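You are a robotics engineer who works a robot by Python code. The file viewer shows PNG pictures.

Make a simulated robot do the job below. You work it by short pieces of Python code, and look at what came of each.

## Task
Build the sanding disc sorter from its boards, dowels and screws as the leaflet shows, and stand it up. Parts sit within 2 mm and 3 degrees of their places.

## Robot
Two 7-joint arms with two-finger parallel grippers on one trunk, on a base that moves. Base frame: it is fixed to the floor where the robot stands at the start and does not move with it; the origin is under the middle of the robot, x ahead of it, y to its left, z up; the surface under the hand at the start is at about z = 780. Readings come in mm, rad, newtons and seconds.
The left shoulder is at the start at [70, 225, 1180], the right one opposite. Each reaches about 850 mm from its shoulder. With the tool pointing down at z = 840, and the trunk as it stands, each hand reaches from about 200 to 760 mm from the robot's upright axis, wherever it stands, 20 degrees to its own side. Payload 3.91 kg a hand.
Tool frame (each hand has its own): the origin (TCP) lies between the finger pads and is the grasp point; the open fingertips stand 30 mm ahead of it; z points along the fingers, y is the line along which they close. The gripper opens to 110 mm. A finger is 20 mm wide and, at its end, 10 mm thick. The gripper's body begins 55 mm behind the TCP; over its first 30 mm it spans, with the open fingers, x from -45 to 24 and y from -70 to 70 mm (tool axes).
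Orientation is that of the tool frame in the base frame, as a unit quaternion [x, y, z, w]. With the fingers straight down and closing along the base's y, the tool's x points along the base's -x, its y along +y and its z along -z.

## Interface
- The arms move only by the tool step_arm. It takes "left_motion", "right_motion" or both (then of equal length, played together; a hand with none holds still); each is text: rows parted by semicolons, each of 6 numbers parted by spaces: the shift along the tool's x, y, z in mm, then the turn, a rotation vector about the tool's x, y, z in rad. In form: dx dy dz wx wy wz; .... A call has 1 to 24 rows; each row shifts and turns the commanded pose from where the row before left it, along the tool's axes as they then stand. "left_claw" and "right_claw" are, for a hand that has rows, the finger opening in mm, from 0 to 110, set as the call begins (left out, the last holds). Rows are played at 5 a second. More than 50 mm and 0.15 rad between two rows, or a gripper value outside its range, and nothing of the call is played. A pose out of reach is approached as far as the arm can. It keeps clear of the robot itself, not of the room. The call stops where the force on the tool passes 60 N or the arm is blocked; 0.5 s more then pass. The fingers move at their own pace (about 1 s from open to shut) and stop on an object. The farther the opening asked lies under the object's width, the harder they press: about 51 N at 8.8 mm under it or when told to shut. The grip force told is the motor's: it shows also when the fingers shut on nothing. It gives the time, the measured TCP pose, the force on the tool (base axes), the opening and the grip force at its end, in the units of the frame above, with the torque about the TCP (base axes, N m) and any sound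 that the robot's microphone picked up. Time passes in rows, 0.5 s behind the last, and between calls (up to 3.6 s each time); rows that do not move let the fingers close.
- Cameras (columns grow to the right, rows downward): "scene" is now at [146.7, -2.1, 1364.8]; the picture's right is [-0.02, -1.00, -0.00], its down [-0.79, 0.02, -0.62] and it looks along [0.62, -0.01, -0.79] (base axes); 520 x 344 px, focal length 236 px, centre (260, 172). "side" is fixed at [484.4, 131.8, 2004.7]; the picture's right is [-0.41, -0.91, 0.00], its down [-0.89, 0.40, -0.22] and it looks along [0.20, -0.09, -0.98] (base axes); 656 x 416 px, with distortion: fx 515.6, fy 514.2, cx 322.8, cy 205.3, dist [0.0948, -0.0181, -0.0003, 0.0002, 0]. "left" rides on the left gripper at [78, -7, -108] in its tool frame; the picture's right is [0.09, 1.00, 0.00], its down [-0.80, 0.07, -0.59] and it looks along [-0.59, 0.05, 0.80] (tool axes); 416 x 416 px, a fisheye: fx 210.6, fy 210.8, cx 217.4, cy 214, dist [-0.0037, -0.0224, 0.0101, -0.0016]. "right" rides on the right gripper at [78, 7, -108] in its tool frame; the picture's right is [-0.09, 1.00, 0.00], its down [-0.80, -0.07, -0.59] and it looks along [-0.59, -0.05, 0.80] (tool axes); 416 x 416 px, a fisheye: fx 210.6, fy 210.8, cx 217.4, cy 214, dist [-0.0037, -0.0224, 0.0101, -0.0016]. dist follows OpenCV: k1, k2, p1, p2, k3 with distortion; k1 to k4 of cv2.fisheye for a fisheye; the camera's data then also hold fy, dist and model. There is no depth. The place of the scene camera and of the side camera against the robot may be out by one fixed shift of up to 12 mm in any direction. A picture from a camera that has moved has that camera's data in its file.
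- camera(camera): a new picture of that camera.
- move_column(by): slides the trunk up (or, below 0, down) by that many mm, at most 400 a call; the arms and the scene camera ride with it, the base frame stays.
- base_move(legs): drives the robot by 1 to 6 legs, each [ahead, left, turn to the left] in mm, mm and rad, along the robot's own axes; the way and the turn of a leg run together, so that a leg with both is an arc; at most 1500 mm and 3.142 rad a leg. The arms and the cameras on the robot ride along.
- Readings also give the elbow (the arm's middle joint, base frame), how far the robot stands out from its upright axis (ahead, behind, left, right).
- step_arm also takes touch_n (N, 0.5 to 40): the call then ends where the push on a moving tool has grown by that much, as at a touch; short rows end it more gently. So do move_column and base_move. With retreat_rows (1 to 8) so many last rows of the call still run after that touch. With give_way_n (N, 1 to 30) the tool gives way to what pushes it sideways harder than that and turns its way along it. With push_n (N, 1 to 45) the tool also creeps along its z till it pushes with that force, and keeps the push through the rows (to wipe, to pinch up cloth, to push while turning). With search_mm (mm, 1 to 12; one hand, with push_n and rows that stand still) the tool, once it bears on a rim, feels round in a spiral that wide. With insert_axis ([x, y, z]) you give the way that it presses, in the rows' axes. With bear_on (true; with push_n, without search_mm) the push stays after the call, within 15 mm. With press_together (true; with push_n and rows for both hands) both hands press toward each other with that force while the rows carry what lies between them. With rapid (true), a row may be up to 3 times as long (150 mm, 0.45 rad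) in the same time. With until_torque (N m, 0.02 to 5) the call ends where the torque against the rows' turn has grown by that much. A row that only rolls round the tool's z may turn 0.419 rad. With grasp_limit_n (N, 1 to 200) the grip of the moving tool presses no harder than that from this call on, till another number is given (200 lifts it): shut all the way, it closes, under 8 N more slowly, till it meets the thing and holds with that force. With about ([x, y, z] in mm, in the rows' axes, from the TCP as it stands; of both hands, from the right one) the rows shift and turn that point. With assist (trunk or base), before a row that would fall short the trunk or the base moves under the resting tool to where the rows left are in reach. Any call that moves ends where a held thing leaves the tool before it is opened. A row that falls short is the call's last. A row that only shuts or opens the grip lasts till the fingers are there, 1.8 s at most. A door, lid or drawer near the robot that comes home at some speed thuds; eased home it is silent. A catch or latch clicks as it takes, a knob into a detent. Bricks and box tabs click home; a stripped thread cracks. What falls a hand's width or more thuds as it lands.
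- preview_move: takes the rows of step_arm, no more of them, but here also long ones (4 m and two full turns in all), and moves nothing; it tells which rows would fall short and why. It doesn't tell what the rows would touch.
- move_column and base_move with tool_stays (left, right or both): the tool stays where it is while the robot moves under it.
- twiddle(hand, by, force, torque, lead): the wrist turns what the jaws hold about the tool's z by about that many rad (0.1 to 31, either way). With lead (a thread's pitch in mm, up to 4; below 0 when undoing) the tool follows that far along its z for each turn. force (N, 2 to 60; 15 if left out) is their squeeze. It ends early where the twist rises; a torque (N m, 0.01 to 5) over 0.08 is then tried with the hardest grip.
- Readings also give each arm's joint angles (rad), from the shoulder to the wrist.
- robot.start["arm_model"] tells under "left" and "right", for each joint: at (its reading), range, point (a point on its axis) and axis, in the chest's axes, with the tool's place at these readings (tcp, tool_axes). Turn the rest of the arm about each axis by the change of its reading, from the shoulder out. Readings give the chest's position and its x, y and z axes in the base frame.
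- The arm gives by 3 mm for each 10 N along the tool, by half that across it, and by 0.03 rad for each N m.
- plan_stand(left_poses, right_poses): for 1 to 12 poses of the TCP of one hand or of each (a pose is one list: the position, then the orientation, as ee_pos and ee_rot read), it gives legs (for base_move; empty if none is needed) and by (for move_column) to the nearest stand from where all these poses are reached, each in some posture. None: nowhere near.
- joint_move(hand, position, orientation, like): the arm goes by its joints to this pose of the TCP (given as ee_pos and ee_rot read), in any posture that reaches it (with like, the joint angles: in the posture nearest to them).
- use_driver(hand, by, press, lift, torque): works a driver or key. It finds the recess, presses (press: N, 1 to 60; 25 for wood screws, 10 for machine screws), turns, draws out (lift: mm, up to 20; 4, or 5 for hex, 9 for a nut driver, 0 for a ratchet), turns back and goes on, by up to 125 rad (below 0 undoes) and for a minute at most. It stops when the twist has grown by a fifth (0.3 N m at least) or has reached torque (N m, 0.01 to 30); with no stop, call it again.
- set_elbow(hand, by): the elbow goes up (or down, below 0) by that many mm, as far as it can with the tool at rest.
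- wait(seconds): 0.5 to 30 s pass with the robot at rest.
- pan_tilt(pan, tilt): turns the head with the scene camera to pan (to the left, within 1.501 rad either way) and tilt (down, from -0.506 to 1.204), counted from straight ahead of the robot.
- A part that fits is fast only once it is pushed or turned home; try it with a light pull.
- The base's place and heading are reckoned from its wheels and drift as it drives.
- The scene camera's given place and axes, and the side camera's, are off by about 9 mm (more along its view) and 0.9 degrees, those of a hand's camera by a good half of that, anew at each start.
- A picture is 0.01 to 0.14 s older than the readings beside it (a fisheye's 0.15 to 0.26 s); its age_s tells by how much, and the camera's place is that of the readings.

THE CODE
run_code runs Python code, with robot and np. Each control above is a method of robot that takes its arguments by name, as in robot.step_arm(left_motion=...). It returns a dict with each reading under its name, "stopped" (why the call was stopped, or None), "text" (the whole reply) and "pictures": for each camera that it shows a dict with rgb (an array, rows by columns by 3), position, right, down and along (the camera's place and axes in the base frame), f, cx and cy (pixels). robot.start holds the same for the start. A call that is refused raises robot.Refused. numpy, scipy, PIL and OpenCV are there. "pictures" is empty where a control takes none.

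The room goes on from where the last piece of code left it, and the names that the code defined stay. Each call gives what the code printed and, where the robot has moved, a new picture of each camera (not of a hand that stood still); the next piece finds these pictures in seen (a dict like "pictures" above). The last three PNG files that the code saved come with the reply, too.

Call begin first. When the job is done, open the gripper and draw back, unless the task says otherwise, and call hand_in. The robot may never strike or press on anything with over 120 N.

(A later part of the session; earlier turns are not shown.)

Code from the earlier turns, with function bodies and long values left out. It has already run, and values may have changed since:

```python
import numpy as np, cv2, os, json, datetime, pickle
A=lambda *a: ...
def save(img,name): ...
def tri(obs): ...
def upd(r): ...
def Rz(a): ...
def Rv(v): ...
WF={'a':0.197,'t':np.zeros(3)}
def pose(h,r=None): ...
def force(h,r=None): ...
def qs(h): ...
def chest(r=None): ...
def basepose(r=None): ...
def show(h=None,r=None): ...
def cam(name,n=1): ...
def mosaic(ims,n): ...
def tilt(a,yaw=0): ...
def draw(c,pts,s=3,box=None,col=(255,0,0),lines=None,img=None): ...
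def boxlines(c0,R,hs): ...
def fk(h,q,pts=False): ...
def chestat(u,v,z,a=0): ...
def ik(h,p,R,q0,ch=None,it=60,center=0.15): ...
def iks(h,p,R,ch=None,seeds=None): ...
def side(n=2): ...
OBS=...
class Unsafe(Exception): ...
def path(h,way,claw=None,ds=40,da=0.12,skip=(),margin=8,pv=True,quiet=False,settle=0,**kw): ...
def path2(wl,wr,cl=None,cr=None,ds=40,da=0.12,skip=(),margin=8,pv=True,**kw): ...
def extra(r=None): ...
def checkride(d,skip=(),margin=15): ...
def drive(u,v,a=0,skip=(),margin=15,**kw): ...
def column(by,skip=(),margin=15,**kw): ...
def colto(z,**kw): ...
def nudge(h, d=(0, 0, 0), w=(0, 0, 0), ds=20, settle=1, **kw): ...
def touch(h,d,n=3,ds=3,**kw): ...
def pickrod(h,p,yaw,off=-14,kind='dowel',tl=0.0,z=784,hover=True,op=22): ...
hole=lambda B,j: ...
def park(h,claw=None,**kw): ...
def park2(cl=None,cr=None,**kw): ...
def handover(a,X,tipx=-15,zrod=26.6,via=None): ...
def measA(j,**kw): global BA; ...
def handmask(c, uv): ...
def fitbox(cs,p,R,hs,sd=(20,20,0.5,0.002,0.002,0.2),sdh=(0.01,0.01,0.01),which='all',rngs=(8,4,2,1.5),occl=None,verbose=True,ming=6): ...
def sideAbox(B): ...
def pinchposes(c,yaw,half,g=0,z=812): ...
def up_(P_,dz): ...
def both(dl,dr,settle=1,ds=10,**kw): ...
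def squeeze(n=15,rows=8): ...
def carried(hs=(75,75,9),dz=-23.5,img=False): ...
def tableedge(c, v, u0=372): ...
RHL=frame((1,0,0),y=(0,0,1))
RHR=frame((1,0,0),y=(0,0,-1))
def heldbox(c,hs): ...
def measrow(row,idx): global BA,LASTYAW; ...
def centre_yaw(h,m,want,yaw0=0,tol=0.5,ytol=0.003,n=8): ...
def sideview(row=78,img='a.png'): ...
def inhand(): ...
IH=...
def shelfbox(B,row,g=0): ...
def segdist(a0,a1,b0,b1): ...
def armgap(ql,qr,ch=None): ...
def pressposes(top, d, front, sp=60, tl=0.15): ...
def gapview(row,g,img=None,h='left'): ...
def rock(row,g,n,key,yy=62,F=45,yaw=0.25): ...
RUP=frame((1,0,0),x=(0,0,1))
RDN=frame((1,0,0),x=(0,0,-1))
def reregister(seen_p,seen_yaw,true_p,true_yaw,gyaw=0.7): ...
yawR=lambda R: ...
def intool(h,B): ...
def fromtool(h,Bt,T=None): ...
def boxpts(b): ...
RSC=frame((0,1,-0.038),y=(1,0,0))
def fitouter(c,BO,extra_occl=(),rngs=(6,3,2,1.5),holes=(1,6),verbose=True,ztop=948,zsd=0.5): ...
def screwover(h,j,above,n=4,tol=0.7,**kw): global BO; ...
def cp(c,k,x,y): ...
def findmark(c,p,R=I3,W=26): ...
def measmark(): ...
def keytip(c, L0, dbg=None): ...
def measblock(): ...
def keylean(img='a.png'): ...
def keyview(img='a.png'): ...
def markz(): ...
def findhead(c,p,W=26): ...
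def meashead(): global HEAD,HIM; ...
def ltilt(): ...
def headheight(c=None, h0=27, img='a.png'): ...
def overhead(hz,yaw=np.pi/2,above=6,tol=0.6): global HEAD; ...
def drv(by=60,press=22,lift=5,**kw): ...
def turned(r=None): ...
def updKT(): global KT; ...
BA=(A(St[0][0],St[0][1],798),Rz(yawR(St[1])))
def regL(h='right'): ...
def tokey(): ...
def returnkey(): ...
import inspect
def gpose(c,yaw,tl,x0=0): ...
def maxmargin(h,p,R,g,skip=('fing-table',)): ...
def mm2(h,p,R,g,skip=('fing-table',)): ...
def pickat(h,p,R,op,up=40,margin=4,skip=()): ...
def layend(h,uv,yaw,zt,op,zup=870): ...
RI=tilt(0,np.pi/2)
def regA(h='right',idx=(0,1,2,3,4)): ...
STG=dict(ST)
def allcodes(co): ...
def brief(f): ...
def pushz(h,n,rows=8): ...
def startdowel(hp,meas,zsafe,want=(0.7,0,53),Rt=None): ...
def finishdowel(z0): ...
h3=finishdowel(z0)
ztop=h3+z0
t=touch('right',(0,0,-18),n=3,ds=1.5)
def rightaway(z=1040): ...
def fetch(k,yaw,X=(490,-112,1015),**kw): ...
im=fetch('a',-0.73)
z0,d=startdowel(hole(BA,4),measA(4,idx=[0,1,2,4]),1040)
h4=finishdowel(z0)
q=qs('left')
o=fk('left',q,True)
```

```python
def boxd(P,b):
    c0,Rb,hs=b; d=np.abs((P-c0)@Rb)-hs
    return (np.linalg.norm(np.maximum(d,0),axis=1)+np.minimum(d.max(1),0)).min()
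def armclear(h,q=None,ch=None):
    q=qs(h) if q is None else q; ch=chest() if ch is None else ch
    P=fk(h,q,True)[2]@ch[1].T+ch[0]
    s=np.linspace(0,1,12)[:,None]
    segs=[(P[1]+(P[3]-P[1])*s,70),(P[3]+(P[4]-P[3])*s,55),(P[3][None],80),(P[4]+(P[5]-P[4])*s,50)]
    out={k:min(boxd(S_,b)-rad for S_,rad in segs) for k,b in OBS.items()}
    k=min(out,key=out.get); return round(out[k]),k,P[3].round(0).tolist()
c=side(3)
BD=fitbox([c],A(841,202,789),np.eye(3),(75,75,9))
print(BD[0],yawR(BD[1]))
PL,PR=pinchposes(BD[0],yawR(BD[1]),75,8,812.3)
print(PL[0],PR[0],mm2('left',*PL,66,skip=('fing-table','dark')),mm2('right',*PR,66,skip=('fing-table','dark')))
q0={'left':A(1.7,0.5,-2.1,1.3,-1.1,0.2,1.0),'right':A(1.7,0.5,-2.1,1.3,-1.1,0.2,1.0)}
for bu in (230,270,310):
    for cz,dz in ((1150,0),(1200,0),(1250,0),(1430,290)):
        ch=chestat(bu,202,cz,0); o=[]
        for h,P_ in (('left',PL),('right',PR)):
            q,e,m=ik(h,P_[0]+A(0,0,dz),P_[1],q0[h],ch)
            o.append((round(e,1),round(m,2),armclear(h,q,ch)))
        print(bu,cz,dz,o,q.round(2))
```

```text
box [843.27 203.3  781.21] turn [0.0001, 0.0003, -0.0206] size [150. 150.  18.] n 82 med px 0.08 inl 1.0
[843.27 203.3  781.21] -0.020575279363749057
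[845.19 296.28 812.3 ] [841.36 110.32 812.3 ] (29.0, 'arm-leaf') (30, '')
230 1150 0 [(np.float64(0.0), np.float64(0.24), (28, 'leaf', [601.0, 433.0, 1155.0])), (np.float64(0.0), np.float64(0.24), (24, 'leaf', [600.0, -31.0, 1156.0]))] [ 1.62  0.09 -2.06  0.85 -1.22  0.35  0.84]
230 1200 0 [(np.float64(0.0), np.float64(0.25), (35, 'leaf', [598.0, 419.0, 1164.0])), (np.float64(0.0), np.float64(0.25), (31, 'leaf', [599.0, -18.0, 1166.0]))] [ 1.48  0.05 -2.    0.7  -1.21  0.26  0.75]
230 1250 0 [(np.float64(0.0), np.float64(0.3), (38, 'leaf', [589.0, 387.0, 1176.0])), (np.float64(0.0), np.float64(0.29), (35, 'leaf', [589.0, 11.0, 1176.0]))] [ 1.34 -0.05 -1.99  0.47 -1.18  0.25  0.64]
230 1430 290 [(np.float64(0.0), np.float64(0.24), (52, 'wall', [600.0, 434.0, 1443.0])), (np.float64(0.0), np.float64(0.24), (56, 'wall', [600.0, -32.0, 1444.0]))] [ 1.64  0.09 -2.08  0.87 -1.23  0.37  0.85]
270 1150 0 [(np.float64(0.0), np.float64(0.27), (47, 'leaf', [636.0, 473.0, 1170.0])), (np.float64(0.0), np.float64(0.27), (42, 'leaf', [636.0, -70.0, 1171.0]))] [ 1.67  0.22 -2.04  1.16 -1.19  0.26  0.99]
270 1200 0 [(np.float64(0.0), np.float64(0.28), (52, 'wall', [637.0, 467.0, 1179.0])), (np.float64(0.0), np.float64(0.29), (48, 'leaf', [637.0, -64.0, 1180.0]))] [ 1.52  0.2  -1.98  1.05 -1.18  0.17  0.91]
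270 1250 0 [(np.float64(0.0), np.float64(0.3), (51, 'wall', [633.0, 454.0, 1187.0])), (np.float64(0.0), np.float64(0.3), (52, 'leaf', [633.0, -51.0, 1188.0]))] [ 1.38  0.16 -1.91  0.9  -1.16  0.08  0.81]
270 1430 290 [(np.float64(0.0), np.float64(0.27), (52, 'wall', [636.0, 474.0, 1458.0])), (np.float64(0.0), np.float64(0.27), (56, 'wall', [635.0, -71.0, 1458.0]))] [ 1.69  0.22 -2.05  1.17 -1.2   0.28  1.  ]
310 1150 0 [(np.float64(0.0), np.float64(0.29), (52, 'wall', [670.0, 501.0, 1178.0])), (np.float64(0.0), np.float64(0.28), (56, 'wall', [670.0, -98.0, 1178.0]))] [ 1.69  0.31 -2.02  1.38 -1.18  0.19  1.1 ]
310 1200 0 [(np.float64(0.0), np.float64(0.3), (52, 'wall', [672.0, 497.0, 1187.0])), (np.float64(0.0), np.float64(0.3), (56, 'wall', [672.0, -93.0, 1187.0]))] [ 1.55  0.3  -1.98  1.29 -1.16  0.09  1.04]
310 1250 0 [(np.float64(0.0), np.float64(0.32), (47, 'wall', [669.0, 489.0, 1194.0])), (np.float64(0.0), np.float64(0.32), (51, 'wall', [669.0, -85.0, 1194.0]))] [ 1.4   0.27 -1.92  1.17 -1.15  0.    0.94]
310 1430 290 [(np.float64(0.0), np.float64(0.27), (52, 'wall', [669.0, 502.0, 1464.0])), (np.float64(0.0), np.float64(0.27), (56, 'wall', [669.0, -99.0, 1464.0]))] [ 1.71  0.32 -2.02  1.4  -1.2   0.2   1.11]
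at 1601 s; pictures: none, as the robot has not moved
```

```python
def drive2(u,v,a=0,skip=(),margin=15,**kw):
    b=basepose(); da=a-b[2]
    if u>115 and (v<-25 or v>410): raise Unsafe('table legs')
    if u>320: raise Unsafe('base range')
    if 'tool_stays' not in kw: checkride(A(u-b[0],v-b[1],0),skip,margin)
    d=Rz(-b[2])@A(u-b[0],v-b[1],0); legs=[]
    if abs(da)>0.02: legs.append([0,0,float(da)]); d=Rz(-da)@d
    if np.linalg.norm(d)>2: legs.append([float(d[0]),float(d[1]),0])
    r=upd(robot.base_move(legs=legs,**kw))
    if r['stopped']: print('STOPPED',r['stopped'])
    extra(r); return r
r=colto(1435)
r=drive(0,202,0)
b=basepose(); print(b)
HP=pinchposes(A(b[0]+500,b[1]),0,75,25,1120)
r=path2([HP[0]],[HP[1]],66,66)
show(); print(armclear('left'),armclear('right'))
```

```text
[ -4.98 205.7    0.  ]
left p [ 495.17  313.91 1121.4 ] z [-0.0, 0.003, -1.0] y [1.0, 0.003, -0.0] F [-0.1 -0.   0.1] M [-0.01 -0.04 -0.01] gap 66.1 0.0 q [ 1.75  0.45 -1.96  1.61 -1.25  0.14  1.16]
right p [ 496.49   94.4  1119.  ] z [-0.0, 0.003, -1.0] y [-1.0, -0.003, 0.0] F [ 0.2  0.5 -0.2] M [ 0.   -0.01 -0.01] gap 65.9 0.0 q [ 1.82  0.43 -2.07  1.64 -1.16  0.2   1.19]
base [-4.982, 205.701, 0.004] chest z 1432.6 t 1607.9
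(266, 'leaf', [342.0, 544.0, 1473.0]) (269, 'leaf', [341.0, -129.0, 1492.0])
at 1608 s; pictures: scene, right, left, side
```

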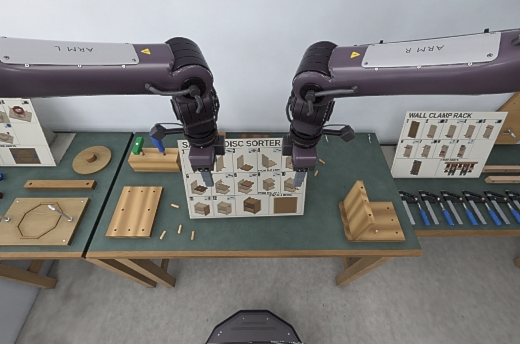

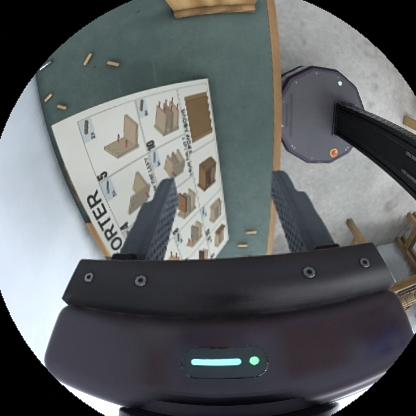

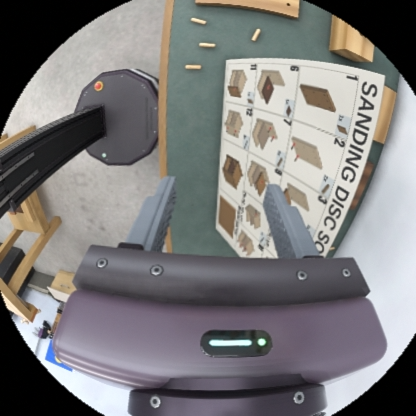

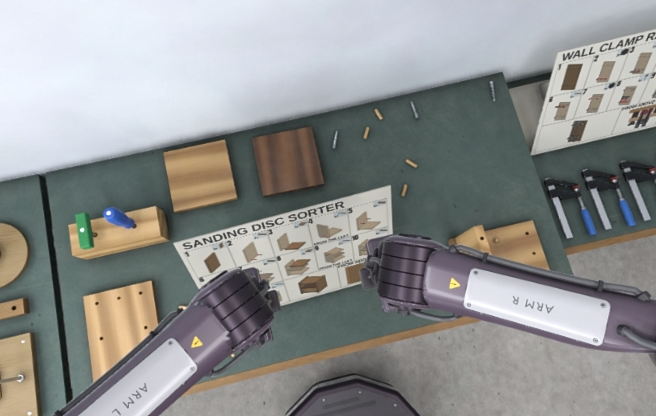

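```python
cl_=cam('left'); cr_=cam('right')
print(tri([(cl_,(105,107)),(cr_,(335,133))]),tri([(cl_,(105,133)),(cr_,(335,103))]))
r=drive2(200,202,0)
r=drive2(285,202,0)
cl_=cam('left',2); cr_=cam('right',2)
show()
```

```text
(array([-50.24, 278.07, 274.85]), [2.1062843284301223, 2.0003989849353356]) (array([-82.43, 130.45, 215.28]), [0.2287987500290301, 0.2381469465604817])
left p [ 785.75  308.33 1119.5 ] z [-0.006, 0.002, -1.0] y [1.0, 0.004, -0.006] F [ 0.8 -0.4 -0.6] M [-0.01 -0.02 -0.01] gap 66.1 0.0 q [ 1.74  0.45 -1.96  1.61 -1.25  0.14  1.16]
right p [ 786.44   87.96 1118.9 ] z [-0.003, 0.005, -1.0] y [-1.0, -0.003, 0.003] F [ 0.7 -1.1  0.5] M [-0.01 -0.    0.  ] gap 65.9 0.0 q [ 1.82  0.43 -2.07  1.63 -1.16  0.2   1.19]
base [280.115, 198.059, 0.005] chest z 1432.5 t 1612.3
at 1612 s; pictures: scene, right, left, side
```

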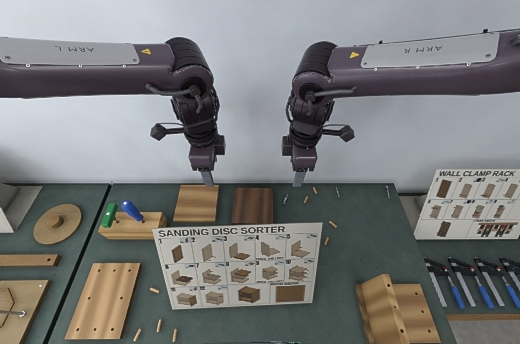

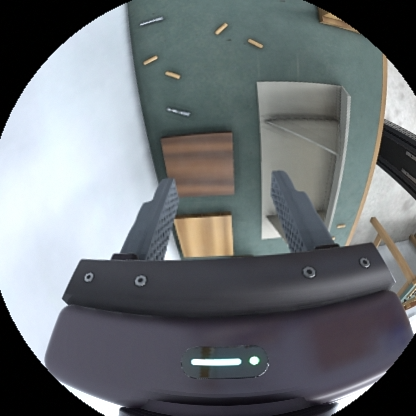

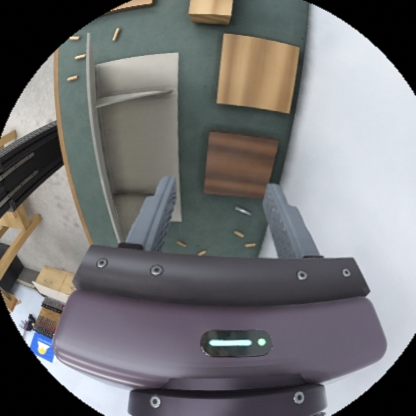

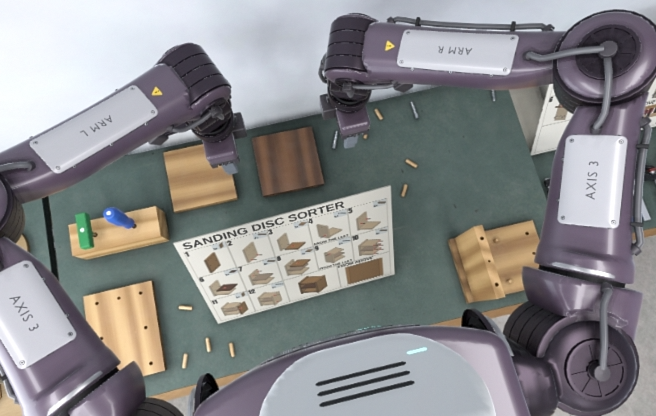

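```python
BD=fitbox([cl_,cr_],A(841,202,789),np.eye(3),(75,75,9))
BS=fitbox([cl_],A(851,417,789),np.eye(3),(75,75,9))
HP=pinchposes(BD[0],yawR(BD[1]),75,10,1112)
r=path2([HP[0]],[HP[1]])
r=column(-190)
print(armclear('left'),armclear('right'))
cl_=cam('left',2); cr_=cam('right',2)
BD=fitbox([cl_,cr_],BD[0],BD[1],(75,75,9),sdh=(1,1,0.01))
BS=fitbox([cl_],BS[0],BS[1],(75,75,9),sdh=(1,1,0.01))
save(mosaic([draw(c,None,3,(60,40,380,280),lines=boxlines(*BD)) for c in (cl_,cr_)],2),'a.png')
```

```text
box [841.32 203.14 785.44] turn [-0.0001, 0.0, -0.0187] size [150. 150.  18.] n 143 med px 0.28 inl 0.83
box [852.59 414.88 785.91] turn [-0.0002, -0.0001, -0.0062] size [150. 150.  18.] n 104 med px 0.08 inl 1.0
(61, 'wall', [644.0, 495.0, 1276.0]) (63, 'wall', [645.0, -85.0, 1290.0])
box [837.74 202.81 785.5 ] turn [-0.0003, -0.0004, -0.0067] size [150.98 146.58  18.  ] n 102 med px 0.12 inl 0.97
box [850.63 414.61 785.94] turn [-0.0003, -0.0, 0.0026] size [152.32 150.    18.  ] n 58 med px 0.06 inl 1.0
at 1617 s; pictures: scene, right, left, side, a.png
```

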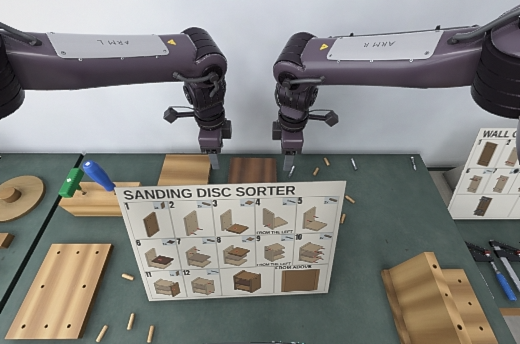

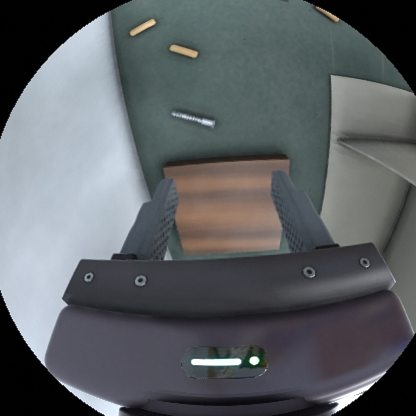

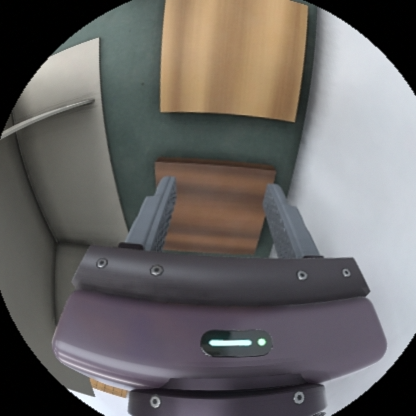

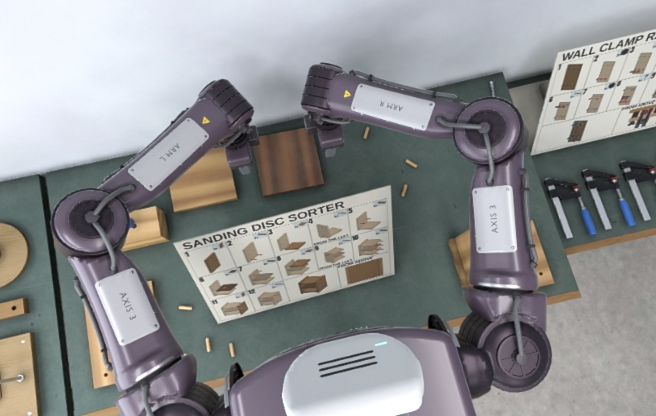

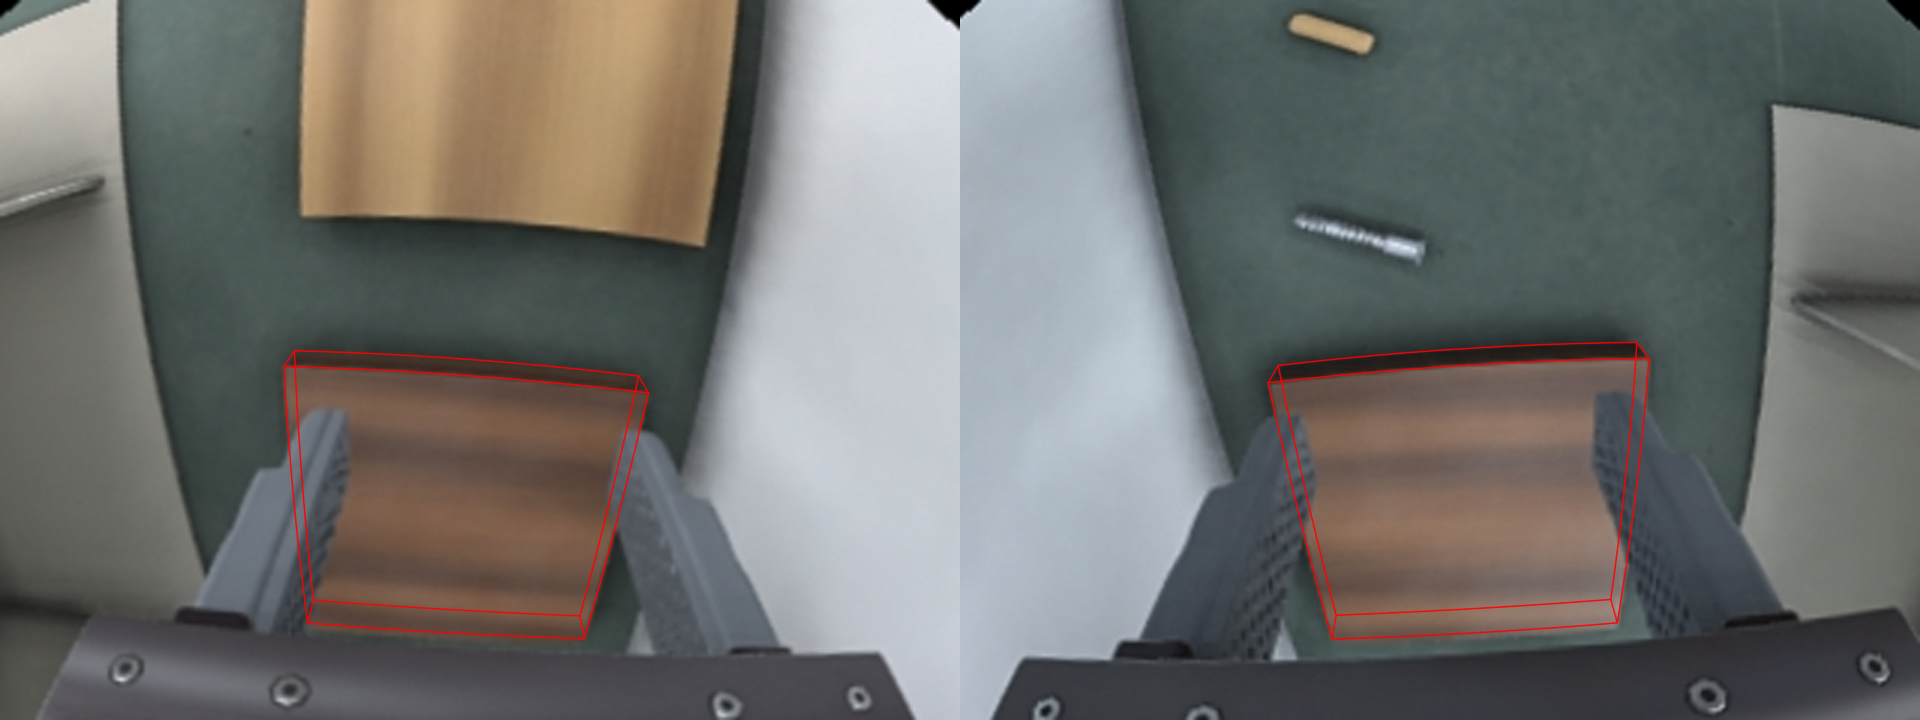

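```python
r=column(-60)
print(armclear('left'),armclear('right'),chest()[0])
cl_=cam('left',3); cr_=cam('right',3)
BD=fitbox([cl_,cr_],A(BD[0][0],BD[0][1],789),BD[1],(75,75,9),sd=(20,20,0.01,0.002,0.002,0.2),sdh=(2,2,0.01))
BD2=fitbox([cl_,cr_],A(BD[0][0],BD[0][1],789),BD[1],(75,75,9),sd=(20,20,3,0.002,0.002,0.2),sdh=(2,2,1))
save(mosaic([draw(c,None,3,(60,40,380,280),lines=boxlines(*BD)) for c in (cl_,cr_)],2),'a.png')
show()
```

```text
(62, 'wall', [644.0, 496.0, 1215.0]) (63, 'wall', [645.0, -86.0, 1229.0]) [ 289.24  199.4  1180.9 ]
box [838.77 203.11 789.  ] turn [-0.0002, -0.0, 0.0001] size [147.02 148.18  18.  ] n 45 med px 0.2 inl 0.96
box [839.74 203.13 788.76] turn [-0.0002, -0.0001, 0.001] size [149.14 147.76  17.18] n 46 med px 0.2 inl 0.93
left p [840.93 296.4  861.8 ] z [0.006, 0.001, -1.0] y [1.0, -0.019, 0.006] F [-0.2  0.4  0. ] M [ 0.   -0.01  0.01] gap 66.1 0.0 q [ 1.72  0.3  -2.    1.31 -1.23  0.22  1.  ]
right p [839.55 108.37 861.5 ] z [0.003, -0.005, -1.0] y [-1.0, 0.019, -0.003] F [ 0.2  0.1 -0.4] M [ 0.01 -0.04 -0.01] gap 65.9 0.1 q [ 1.77  0.26 -2.09  1.32 -1.16  0.29  1.09]
base [280.115, 198.059, 0.005] chest z 1180.9 t 1618.3
at 1618 s; pictures: scene, right, left, side, a.png
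```

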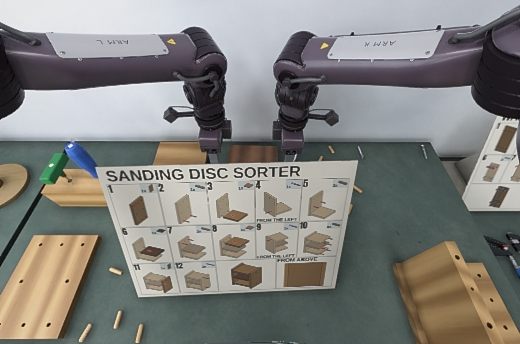

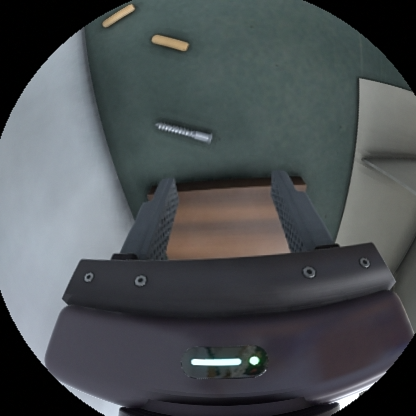

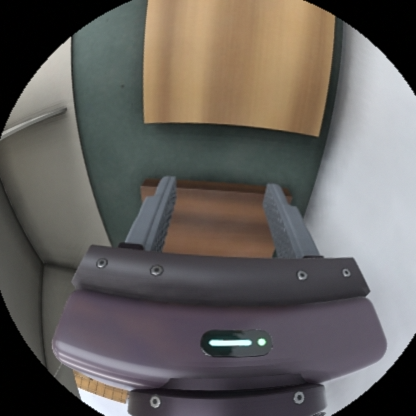

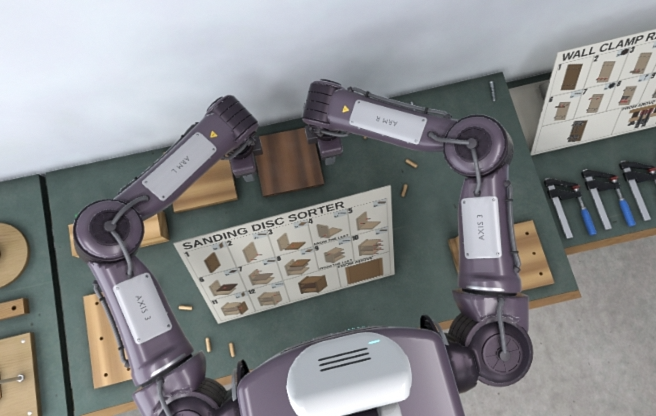

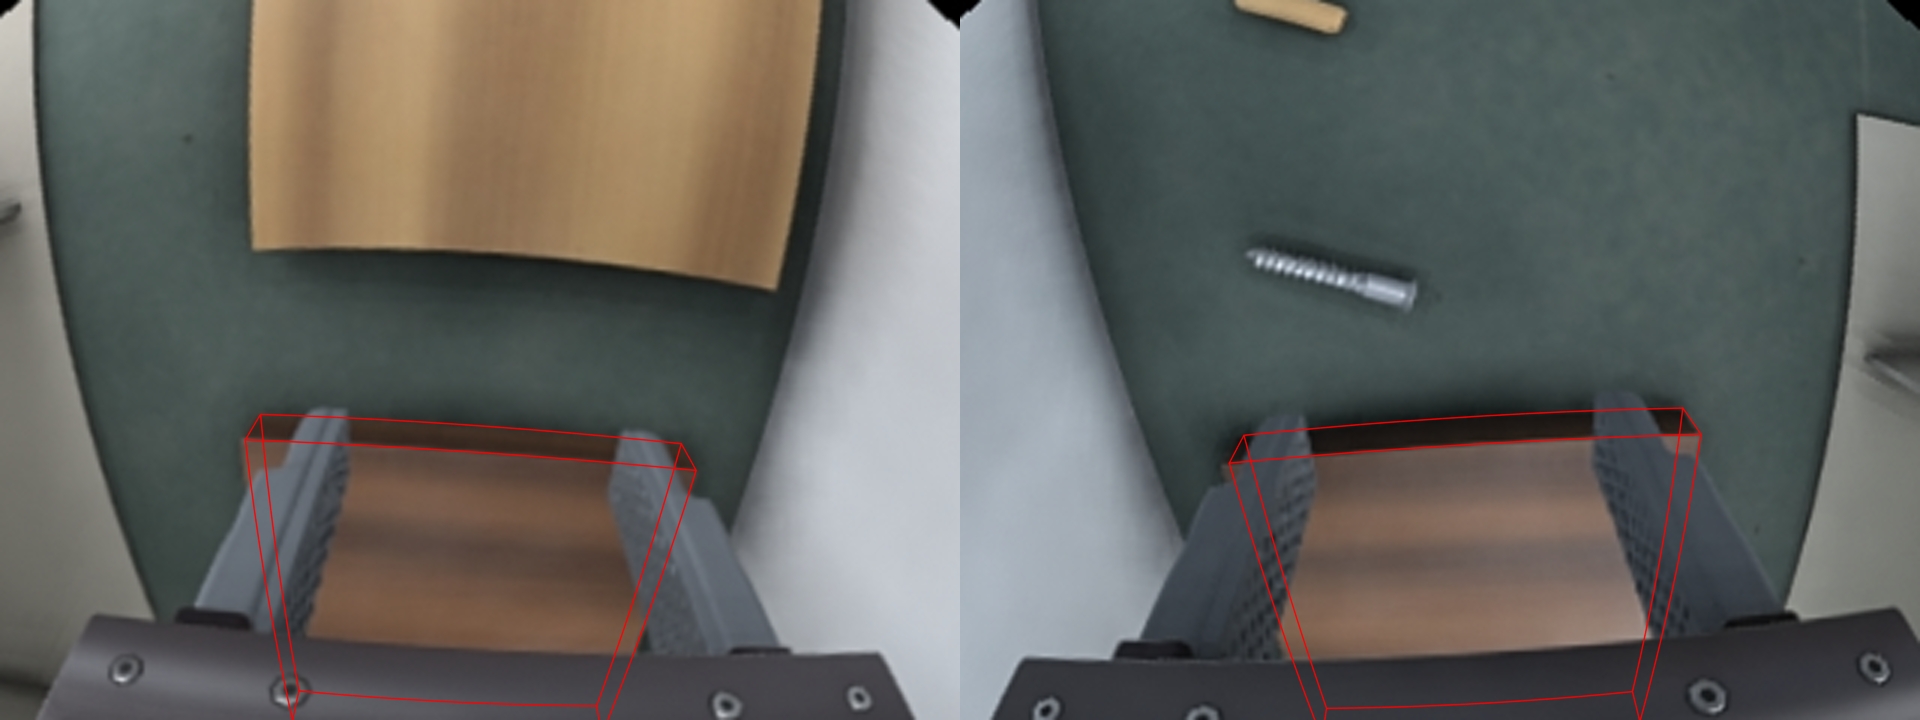

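```python
OBS.pop('dark')
HP=pinchposes(A(839,203.1),-0.01,75,6,855)
r=path2([HP[0]],[HP[1]],skip=('fing-table',))
r=column(-38,skip=('fing-table',),margin=5,touch_n=4)
print(pose('left')[0],pose('right')[0],chest()[0])
HP=pinchposes(A(839,203.1),-0.01,75,2,812.3)
r=both(HP[0][0]-pose('left')[0],HP[1][0]-pose('right')[0],ds=2)
print(pose('left')[0],pose('right')[0],force('left'),force('right'))
squeeze(15)
print(pose('left')[0],pose('right')[0],force('left'),force('right'),chest()[0])
r=column(30,skip=('fing-table',),margin=0)
B=carried(img=True)
show()
```

```text
[839.01 294.94 818.9 ] [836.64 112.63 816.8 ] [ 287.81  199.39 1142.8 ]
[839.98 290.65 810.5 ] [838.28 115.77 811.2 ] [-0.28  0.35  0.8 ] [-0.48  1.22  0.1 ]
[839.35 286.61 810.1 ] [838.84 117.85 812.2 ] [-1.19 16.14  1.6 ] [  0.16 -14.32   2.8 ] [ 287.24  199.67 1142.8 ]
board rel [ 0.39 -0.41 -0.35] [-0.01, 0.002, -0.009] F [-0.2 14.7 -1.4] [  1.  -14.3  -0.6]
left p [840.75 287.24 838.7 ] z [-0.006, 0.021, -1.0] y [1.0, -0.013, -0.007] F [-0.2 14.7 -1.4] M [ 0.2   0.01 -0.29] gap 66.2 0.6 q [ 1.68  0.25 -2.    1.25 -1.24  0.22  1.01]
right p [839.27 116.41 840.2 ] z [-0.001, -0.017, -1.0] y [-1.0, 0.014, 0.001] F [  1.  -14.3  -0.6] M [-0.26  0.    0.15] gap 65.9 0.2 q [ 1.74  0.22 -2.09  1.29 -1.16  0.28  1.1 ]
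base [280.115, 198.059, 0.004] chest z 1172.5 t 1626.9
at 1627 s; pictures: scene, right, left, side, a.png
```

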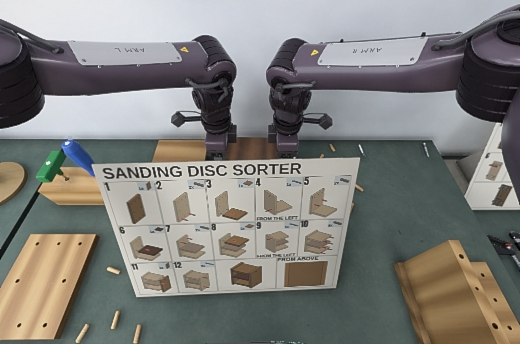

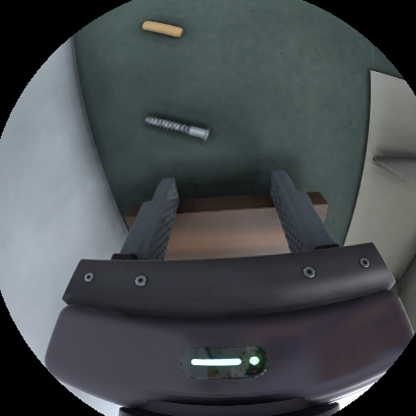

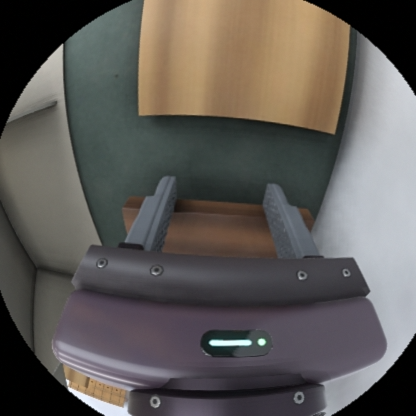

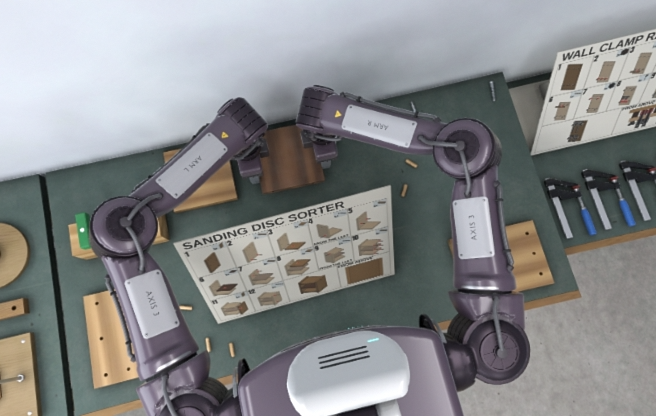

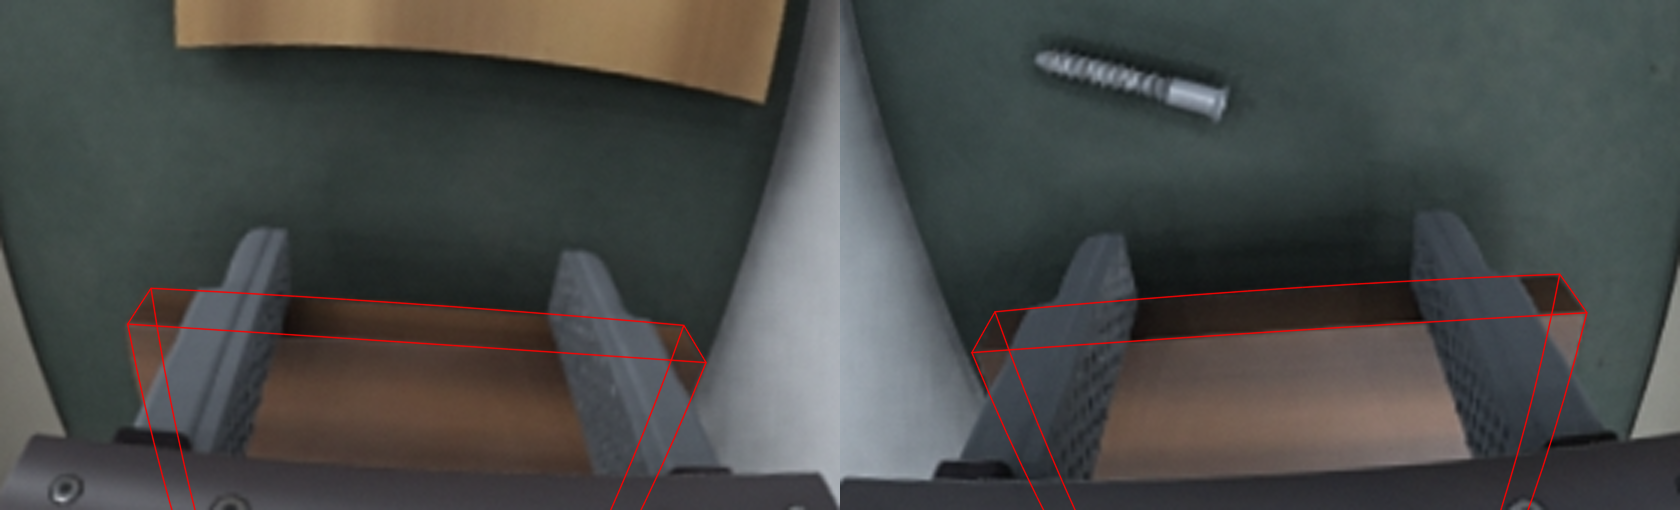

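```python
r=column(130); B=carried()
r=column(136); B=carried(); print(B[0],chest()[0])
assert B[0][2]-9>1068 and abs(force('left')[1])>10
b=basepose()
r=drive2(b[0]-300,b[1],b[2]); B=carried(); print(B[0])
b=basepose()
r=drive2(b[0]+(402-B[0][0]),b[1]+(130-B[0][1]),b[2]); B=carried(); print(B[0])
r=column(-230); B=carried(img=True); print(B[0],yawR(B[1]))
brief(tableedge)
```

```text
board rel [0.33 0.17 0.85] [-0.001, -0.003, -0.008] F [-0.1 14.6 -1.8] [  0.7 -13.7  -1.7]
board rel [1.01 0.57 1.45] [0.011, 0.003, -0.014] F [-0.7 14.3 -2.2] [  0.5 -13.7  -1.1]
[ 841.13  203.67 1083.21] [ 290.52  199.18 1439.6 ]
board rel [1.58 0.1  2.04] [0.017, 0.006, -0.008] F [-0.8 14.  -1.6] [  0.6 -14.4  -1.6]
[ 542.85  201.53 1085.97]
board rel [ 1.44 -0.09  1.87] [0.001, 0.0, -0.008] F [-1.4 13.7 -1.8] [  0.5 -14.5  -1.1]
[ 398.35  130.41 1085.09]
board rel [1.25 0.17 1.54] [0.003, 0.001, -0.011] F [-1.2 14.6 -1.4] [  0.6 -13.9  -1.4]
[398.15 132.14 855.31] -0.021456050789536014
tableedge : =>out; v =>vv; np arange u0 25 - u0 45 + 0.25 () =>us; np c_ us np full_like us, vv () np full_like us 780 () =>Pw; proj c, Pw () =>uv; handmask c, uv () any () c 'rgb' astype np float32 () =>im; range 3 () k =>k; map_coordinates im Ellipsis k uv None None 1 uv None None 0 1 ('order',) () =>k; =>r, g; =>bl; r, bl - r, g + bl + / 0.09 > =>w; np nonzero w () 0 =>idx; len idx () out append vv, us idx 0 us, idx -1 () np array out () None =>k;
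at 1644 s; pictures: scene, right, left, side, a.png
```

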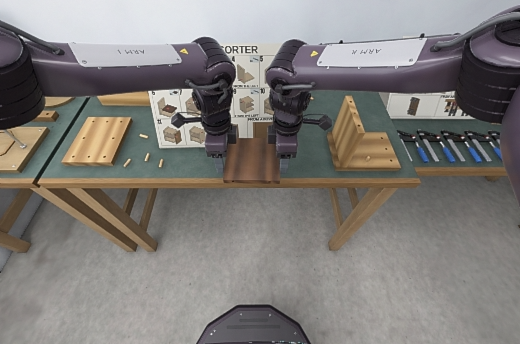

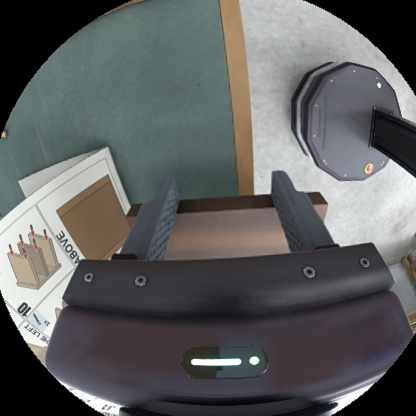

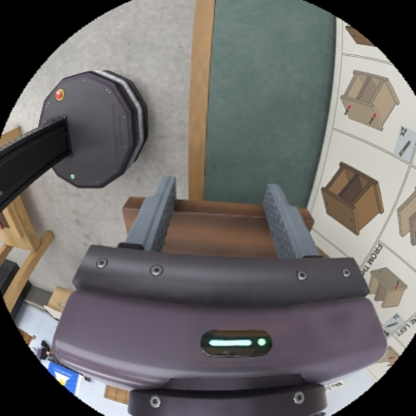

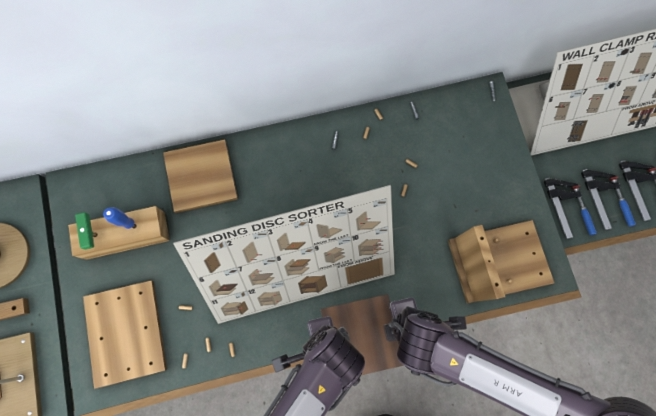

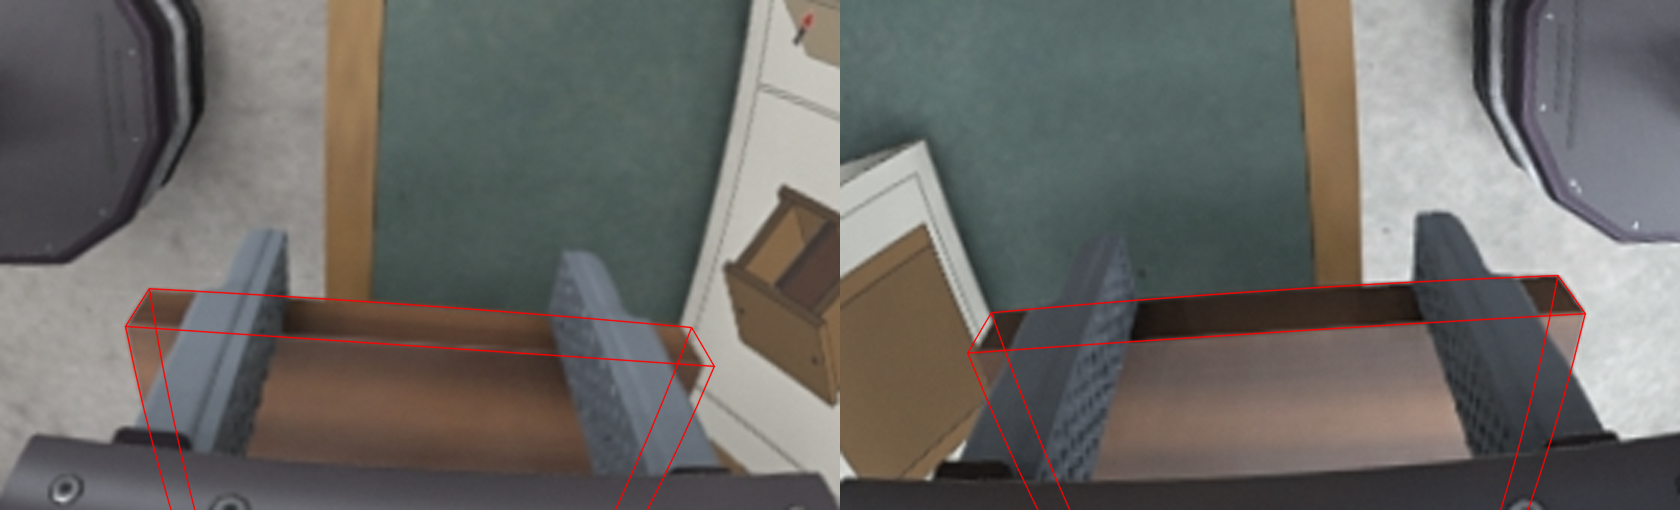

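```python
def setdown_overhang(inside=30.5):
    cl_=cam('left',2); cr_=cam('right',2)
    vl=pose('left')[0][1]; vr=pose('right')[0][1]
    E=np.vstack([tableedge(cl_,[vl+20,vl+60,vl+100]),tableedge(cr_,[vr-20,vr-60,vr-100])]); print(E.round(1))
    ue=np.median(E[:,1]); B=carried()
    du=ue+inside-B[0][0]; print('edge',ue,'du',du)
    if abs(du)>3:
        b=basepose(); drive2(b[0]+du,b[1],b[2],margin=5); B=carried(); print(B[0])
    return ue,B
ue,B=setdown_overhang()
r=column(-(B[0][2]-789-12),skip=('fing-table',),margin=3); B=carried(); print(B[0])
assert B[0][0]-ue>25
r=column(-16,skip=('table',),margin=0,touch_n=3)
show()
```

```text
[[236.6 365.  382.5]
 [276.6 365.  382.5]
 [316.6 365.  382.5]
 [ 27.3 366.  383. ]
 [-12.7 366.  383. ]
 [-52.7 366.2 383.2]]
board rel [1.24 0.15 1.53] [0.003, 0.0, -0.011] F [-1.2 14.6 -1.4] [  0.6 -13.9  -1.4]
edge 365.5 du -2.1439212321519676
board rel [-0.73 -0.83  0.04] [-0.016, 0.001, -0.012] F [-0.8 13.5 -0.6] [  0.1 -13.7  -1.8]
[395.48 130.   799.49]
STOPPED the force on the tool changed by as much as was asked; the commanded pose is now the measured one
   >> stopped: the force on the tool changed by as much as was asked; the commanded pose is now the measured one
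left p [398.83 215.76 812.2 ] z [-0.008, 0.019, -1.0] y [1.0, -0.013, -0.008] F [ 0.1  2.  -0.4] M [ 0.02 -0.03 -0.01] gap 66.1 0.1 q [ 1.68  0.25 -1.99  1.25 -1.24  0.21  1.  ]
right p [398.34  44.65 813.5 ] z [-0.001, -0.017, -1.0] y [-1.0, 0.014, 0.001] F [ 0.  -1.4  0. ] M [-0.    0.01  0.04] gap 65.9 0.0 q [ 1.74  0.22 -2.09  1.28 -1.16  0.28  1.1 ]
base [-160.766, 131.537, 0.002] chest z 1144.8 t 1646.5
STOPPED the force on the tool changed by as much as was asked; the commanded pose is now the measured one
at 1646 s; pictures: scene, right, left, side
```

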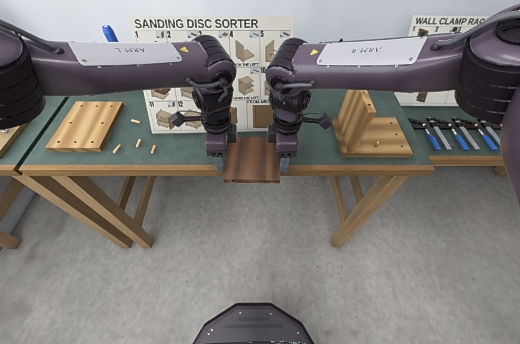

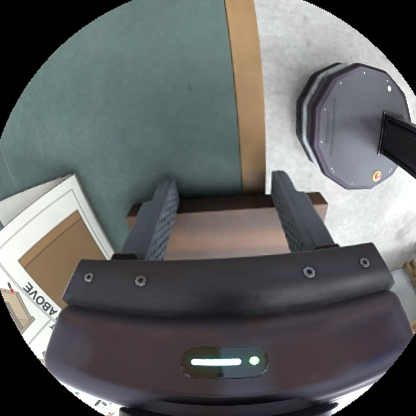

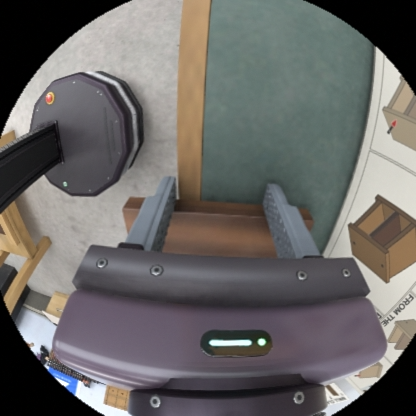

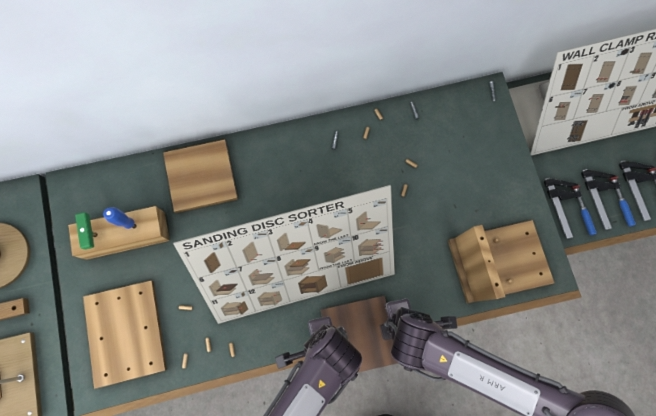

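```python
r=both((0,10,0),(0,-10,0),ds=5)
r=both((0,0,90),(0,0,90),ds=25)
WF['t']=WF['t']+A(371.5-ue,0,0)
cl_=cam('left',2); cr_=cam('right',2)
BD=fitbox([cl_,cr_],A(402,130,789),Rz(-0.02),(75,75,9),sd=(20,20,0.01,0.002,0.002,0.2),sdh=(2,2,0.01))
print(RHL,RHR,RUP,RDN,RSC,sep='\n'); print(IH); brief(inhand); brief(centre_yaw); brief(rock); brief(heldbox); brief(gapview); brief(shelfbox); brief(intool); brief(fromtool); brief(park2)
```

```text
box [403.69 131.39 789.  ] turn [-0.0002, 0.0002, 0.0039] size [149.04 150.04  18.  ] n 84 med px 0.23 inl 0.89
[[0. 0. 1.]
 [1. 0. 0.]
 [0. 1. 0.]]
[[ 0.  0.  1.]
 [-1.  0.  0.]
 [ 0. -1.  0.]]
[[ 0.  0.  1.]
 [ 0. -1.  0.]
 [ 1.  0.  0.]]
[[ 0. -0.  1.]
 [ 0.  1.  0.]
 [-1.  0.  0.]]
[[-0.    1.    0.  ]
 [ 0.04  0.    1.  ]
 [ 1.    0.   -0.04]]
(array([ 0.3 ,  0.13, 44.09]), array([[ 1.,  0., -0.],
       [-0.,  1., -0.],
       [ 0.,  0.,  1.]]), array([75.,  9., 75.]))
inhand : toolcam cam 'right' () () =>t; fitbox t IH 0 IH 1 (75, 9, 75) (3, 0.5, 6, 0.01, 0.02, 0.01) (12, 6, 3, 2, 1.5) False ('sd', 'rngs', 'verbose') () None
centre_yaw : A want () =>want; range n () =>i; m () =>e, nn; e, want - =>d; np cross A 0 0 1 () nn () =>w; LASTYAW yaw0 - =>dy; print '  ' e, w round 4 () tolist () round dy 4 () () np abs d None 2 () max () tol bool(<) abs d 2 () 2 bool(<) np linalg norm w () 0.006 bool(<) abs dy () ytol bool(<) e None np linalg norm d None 2 () 25 bool(>) Unsafe 'target far off %s' e % () i 0 bool(==) 1 0.6 =>g; np linalg norm w () 0.004 bool(<) w 0 * =>w; w 0.8 * =>w; abs dy () ytol 0.6 * bool(>) dy 0.8 * 0 w 2 tnudge h, d A g, g 1 () * np cross w, want () - w 2 ('settle',) () e None
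rock : range n () =>k; yy -1 k ** * =>y; BA 0 BA 1 A row, y 150 g + () @ + =>top; path 'right' top A 0 0 39 () + tilt 0 yaw () 'fing-' key + 30 1 ('skip', 'ds', 'settle') () touch 'right' (0, 0, -16) 4 2.5 ('ds',) () step 'right' np zeros 6 () 12 * F ('push_n',) () print y force 'right' () round 0 () ' ' ('end',) () extra () gapview row, g 'a.png' () =>g; relieve 'right' () nudge 'right' (0, 0, 12) () g None
heldbox : _grid hs 0 hs 0 hs 1 hs 1 hs 2 hs 2 20 () A c () + None
gapview : cam h 2 () =>cl; fitbox cl sideAbox BA () () (3, 3, 1, 0.002, 0.002, 0.005) (5, 3, 2, 1.5) <code object <lambda> at 0x7f7d4990fc30, file "code58", line 4> shelfbox BA row, g () () False ('sd', 'rngs', 'occl', 'verbose') () =>SAp; SAp 0 SAp 1 None None 2 9 * + SAp 1 =>B; fitbox cl shelfbox B, row g () () (0.1, 1, 4, 0.03, 0.003, 0.002) (3, 2, 1.5) False 3 ('sd', 'rngs', 'verbose', 'ming') () =>S; (48, -48) y =>y, B; 1 T S 0 S 1 A 0 y -75 () @ + B 0 - @ =>f; =>y; print 'gap front/back' round f 0 2 2 () round f 1 2 2 () 'along' round f 0 1 48 - 2 () () img save draw cl None 4 (80, 80, 360, 270) boxlines S () ('lines',) () img () f 0 2 f 1 2 + 2 / None =>y;
shelfbox : B 0 B 1 A row 0 75 g + () @ + B 1 A 9 75 75 () None
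intool : pose h () =>p, R; R T B 0 p - @ R T B 1 @ None
fromtool : T pose h () =>p, R; p, R Bt 0 @ + R, Bt 1 @ None
park2 : path2 parkpose ('left',) kw () parkpose ('right',) kw () cl, cr () None
at 1649 s; pictures: scene, right, left, side
```

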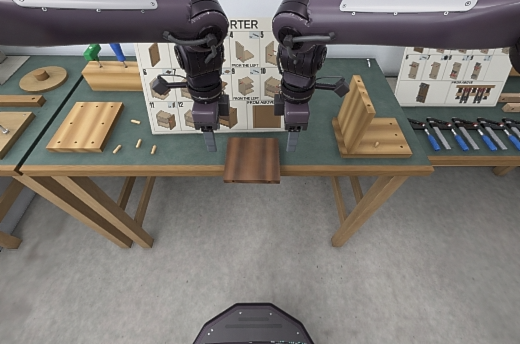

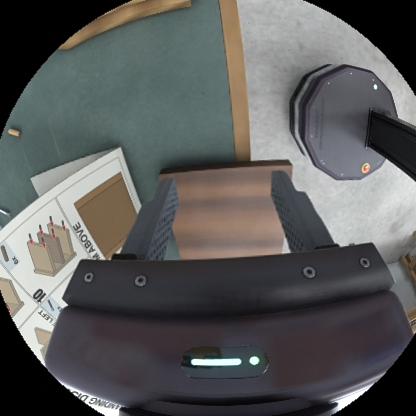

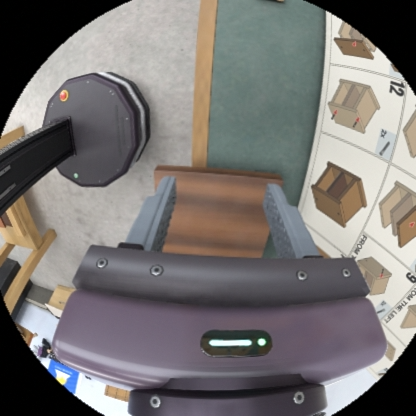

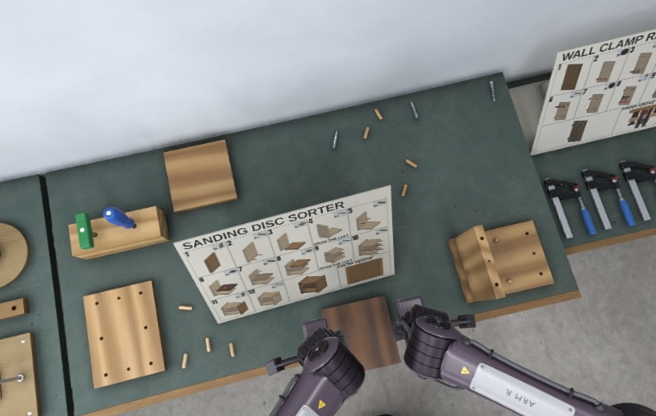

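```python
OBS['dark']=(BD[0],BD[1],A(75,75,9))
r=column(45)
r=drive(-280,291,0)
park('left',22)
r=path('right',[(A(230,131,900),frame_:=tilt(0.8,0)@np.eye(3))][:0]+[(A(250,131,880),Rv(A(0,-0.8,0))@tilt(0,np.pi/2)),(A(265,131,789.3),RHR)],claw=50,settle=1)
show()
cr_=cam('right',2)
BD=fitbox([cr_],BD[0],BD[1],(75,75,9),sd=(8,8,2,0.002,0.002,0.03))
save(draw(cr_,None,3,(60,40,380,280),lines=boxlines(*BD)),'a.png')
```

```text
left p [116.81 591.11 951.9 ] z [0.206, -0.466, -0.861] y [0.565, 0.774, -0.284] F [-0.4 -0.3  0.3] M [0.01 0.   0.  ] gap 21.6 0.1 q [ 1.93  1.66 -1.93  2.15 -1.15  0.29  1.56]
right p [265.22 131.72 788.3 ] z [1.0, -0.001, 0.001] y [0.001, -0.001, -1.0] F [-0.2 -0.2  0.6] M [ 0.   -0.01 -0.01] gap 50.1 0.0 q [ 0.79  0.52 -2.1   1.34  1.47 -0.66 -0.61]
base [-277.366, 285.704, 0.001] chest z 1192.6 t 1659.0
box [408.01 126.54 787.76] turn [0.0011, -0.0001, 0.0079] size [150. 150.  18.] n 41 med px 0.11 inl 0.98
at 1659 s; pictures: scene, right, left, side, a.png
```

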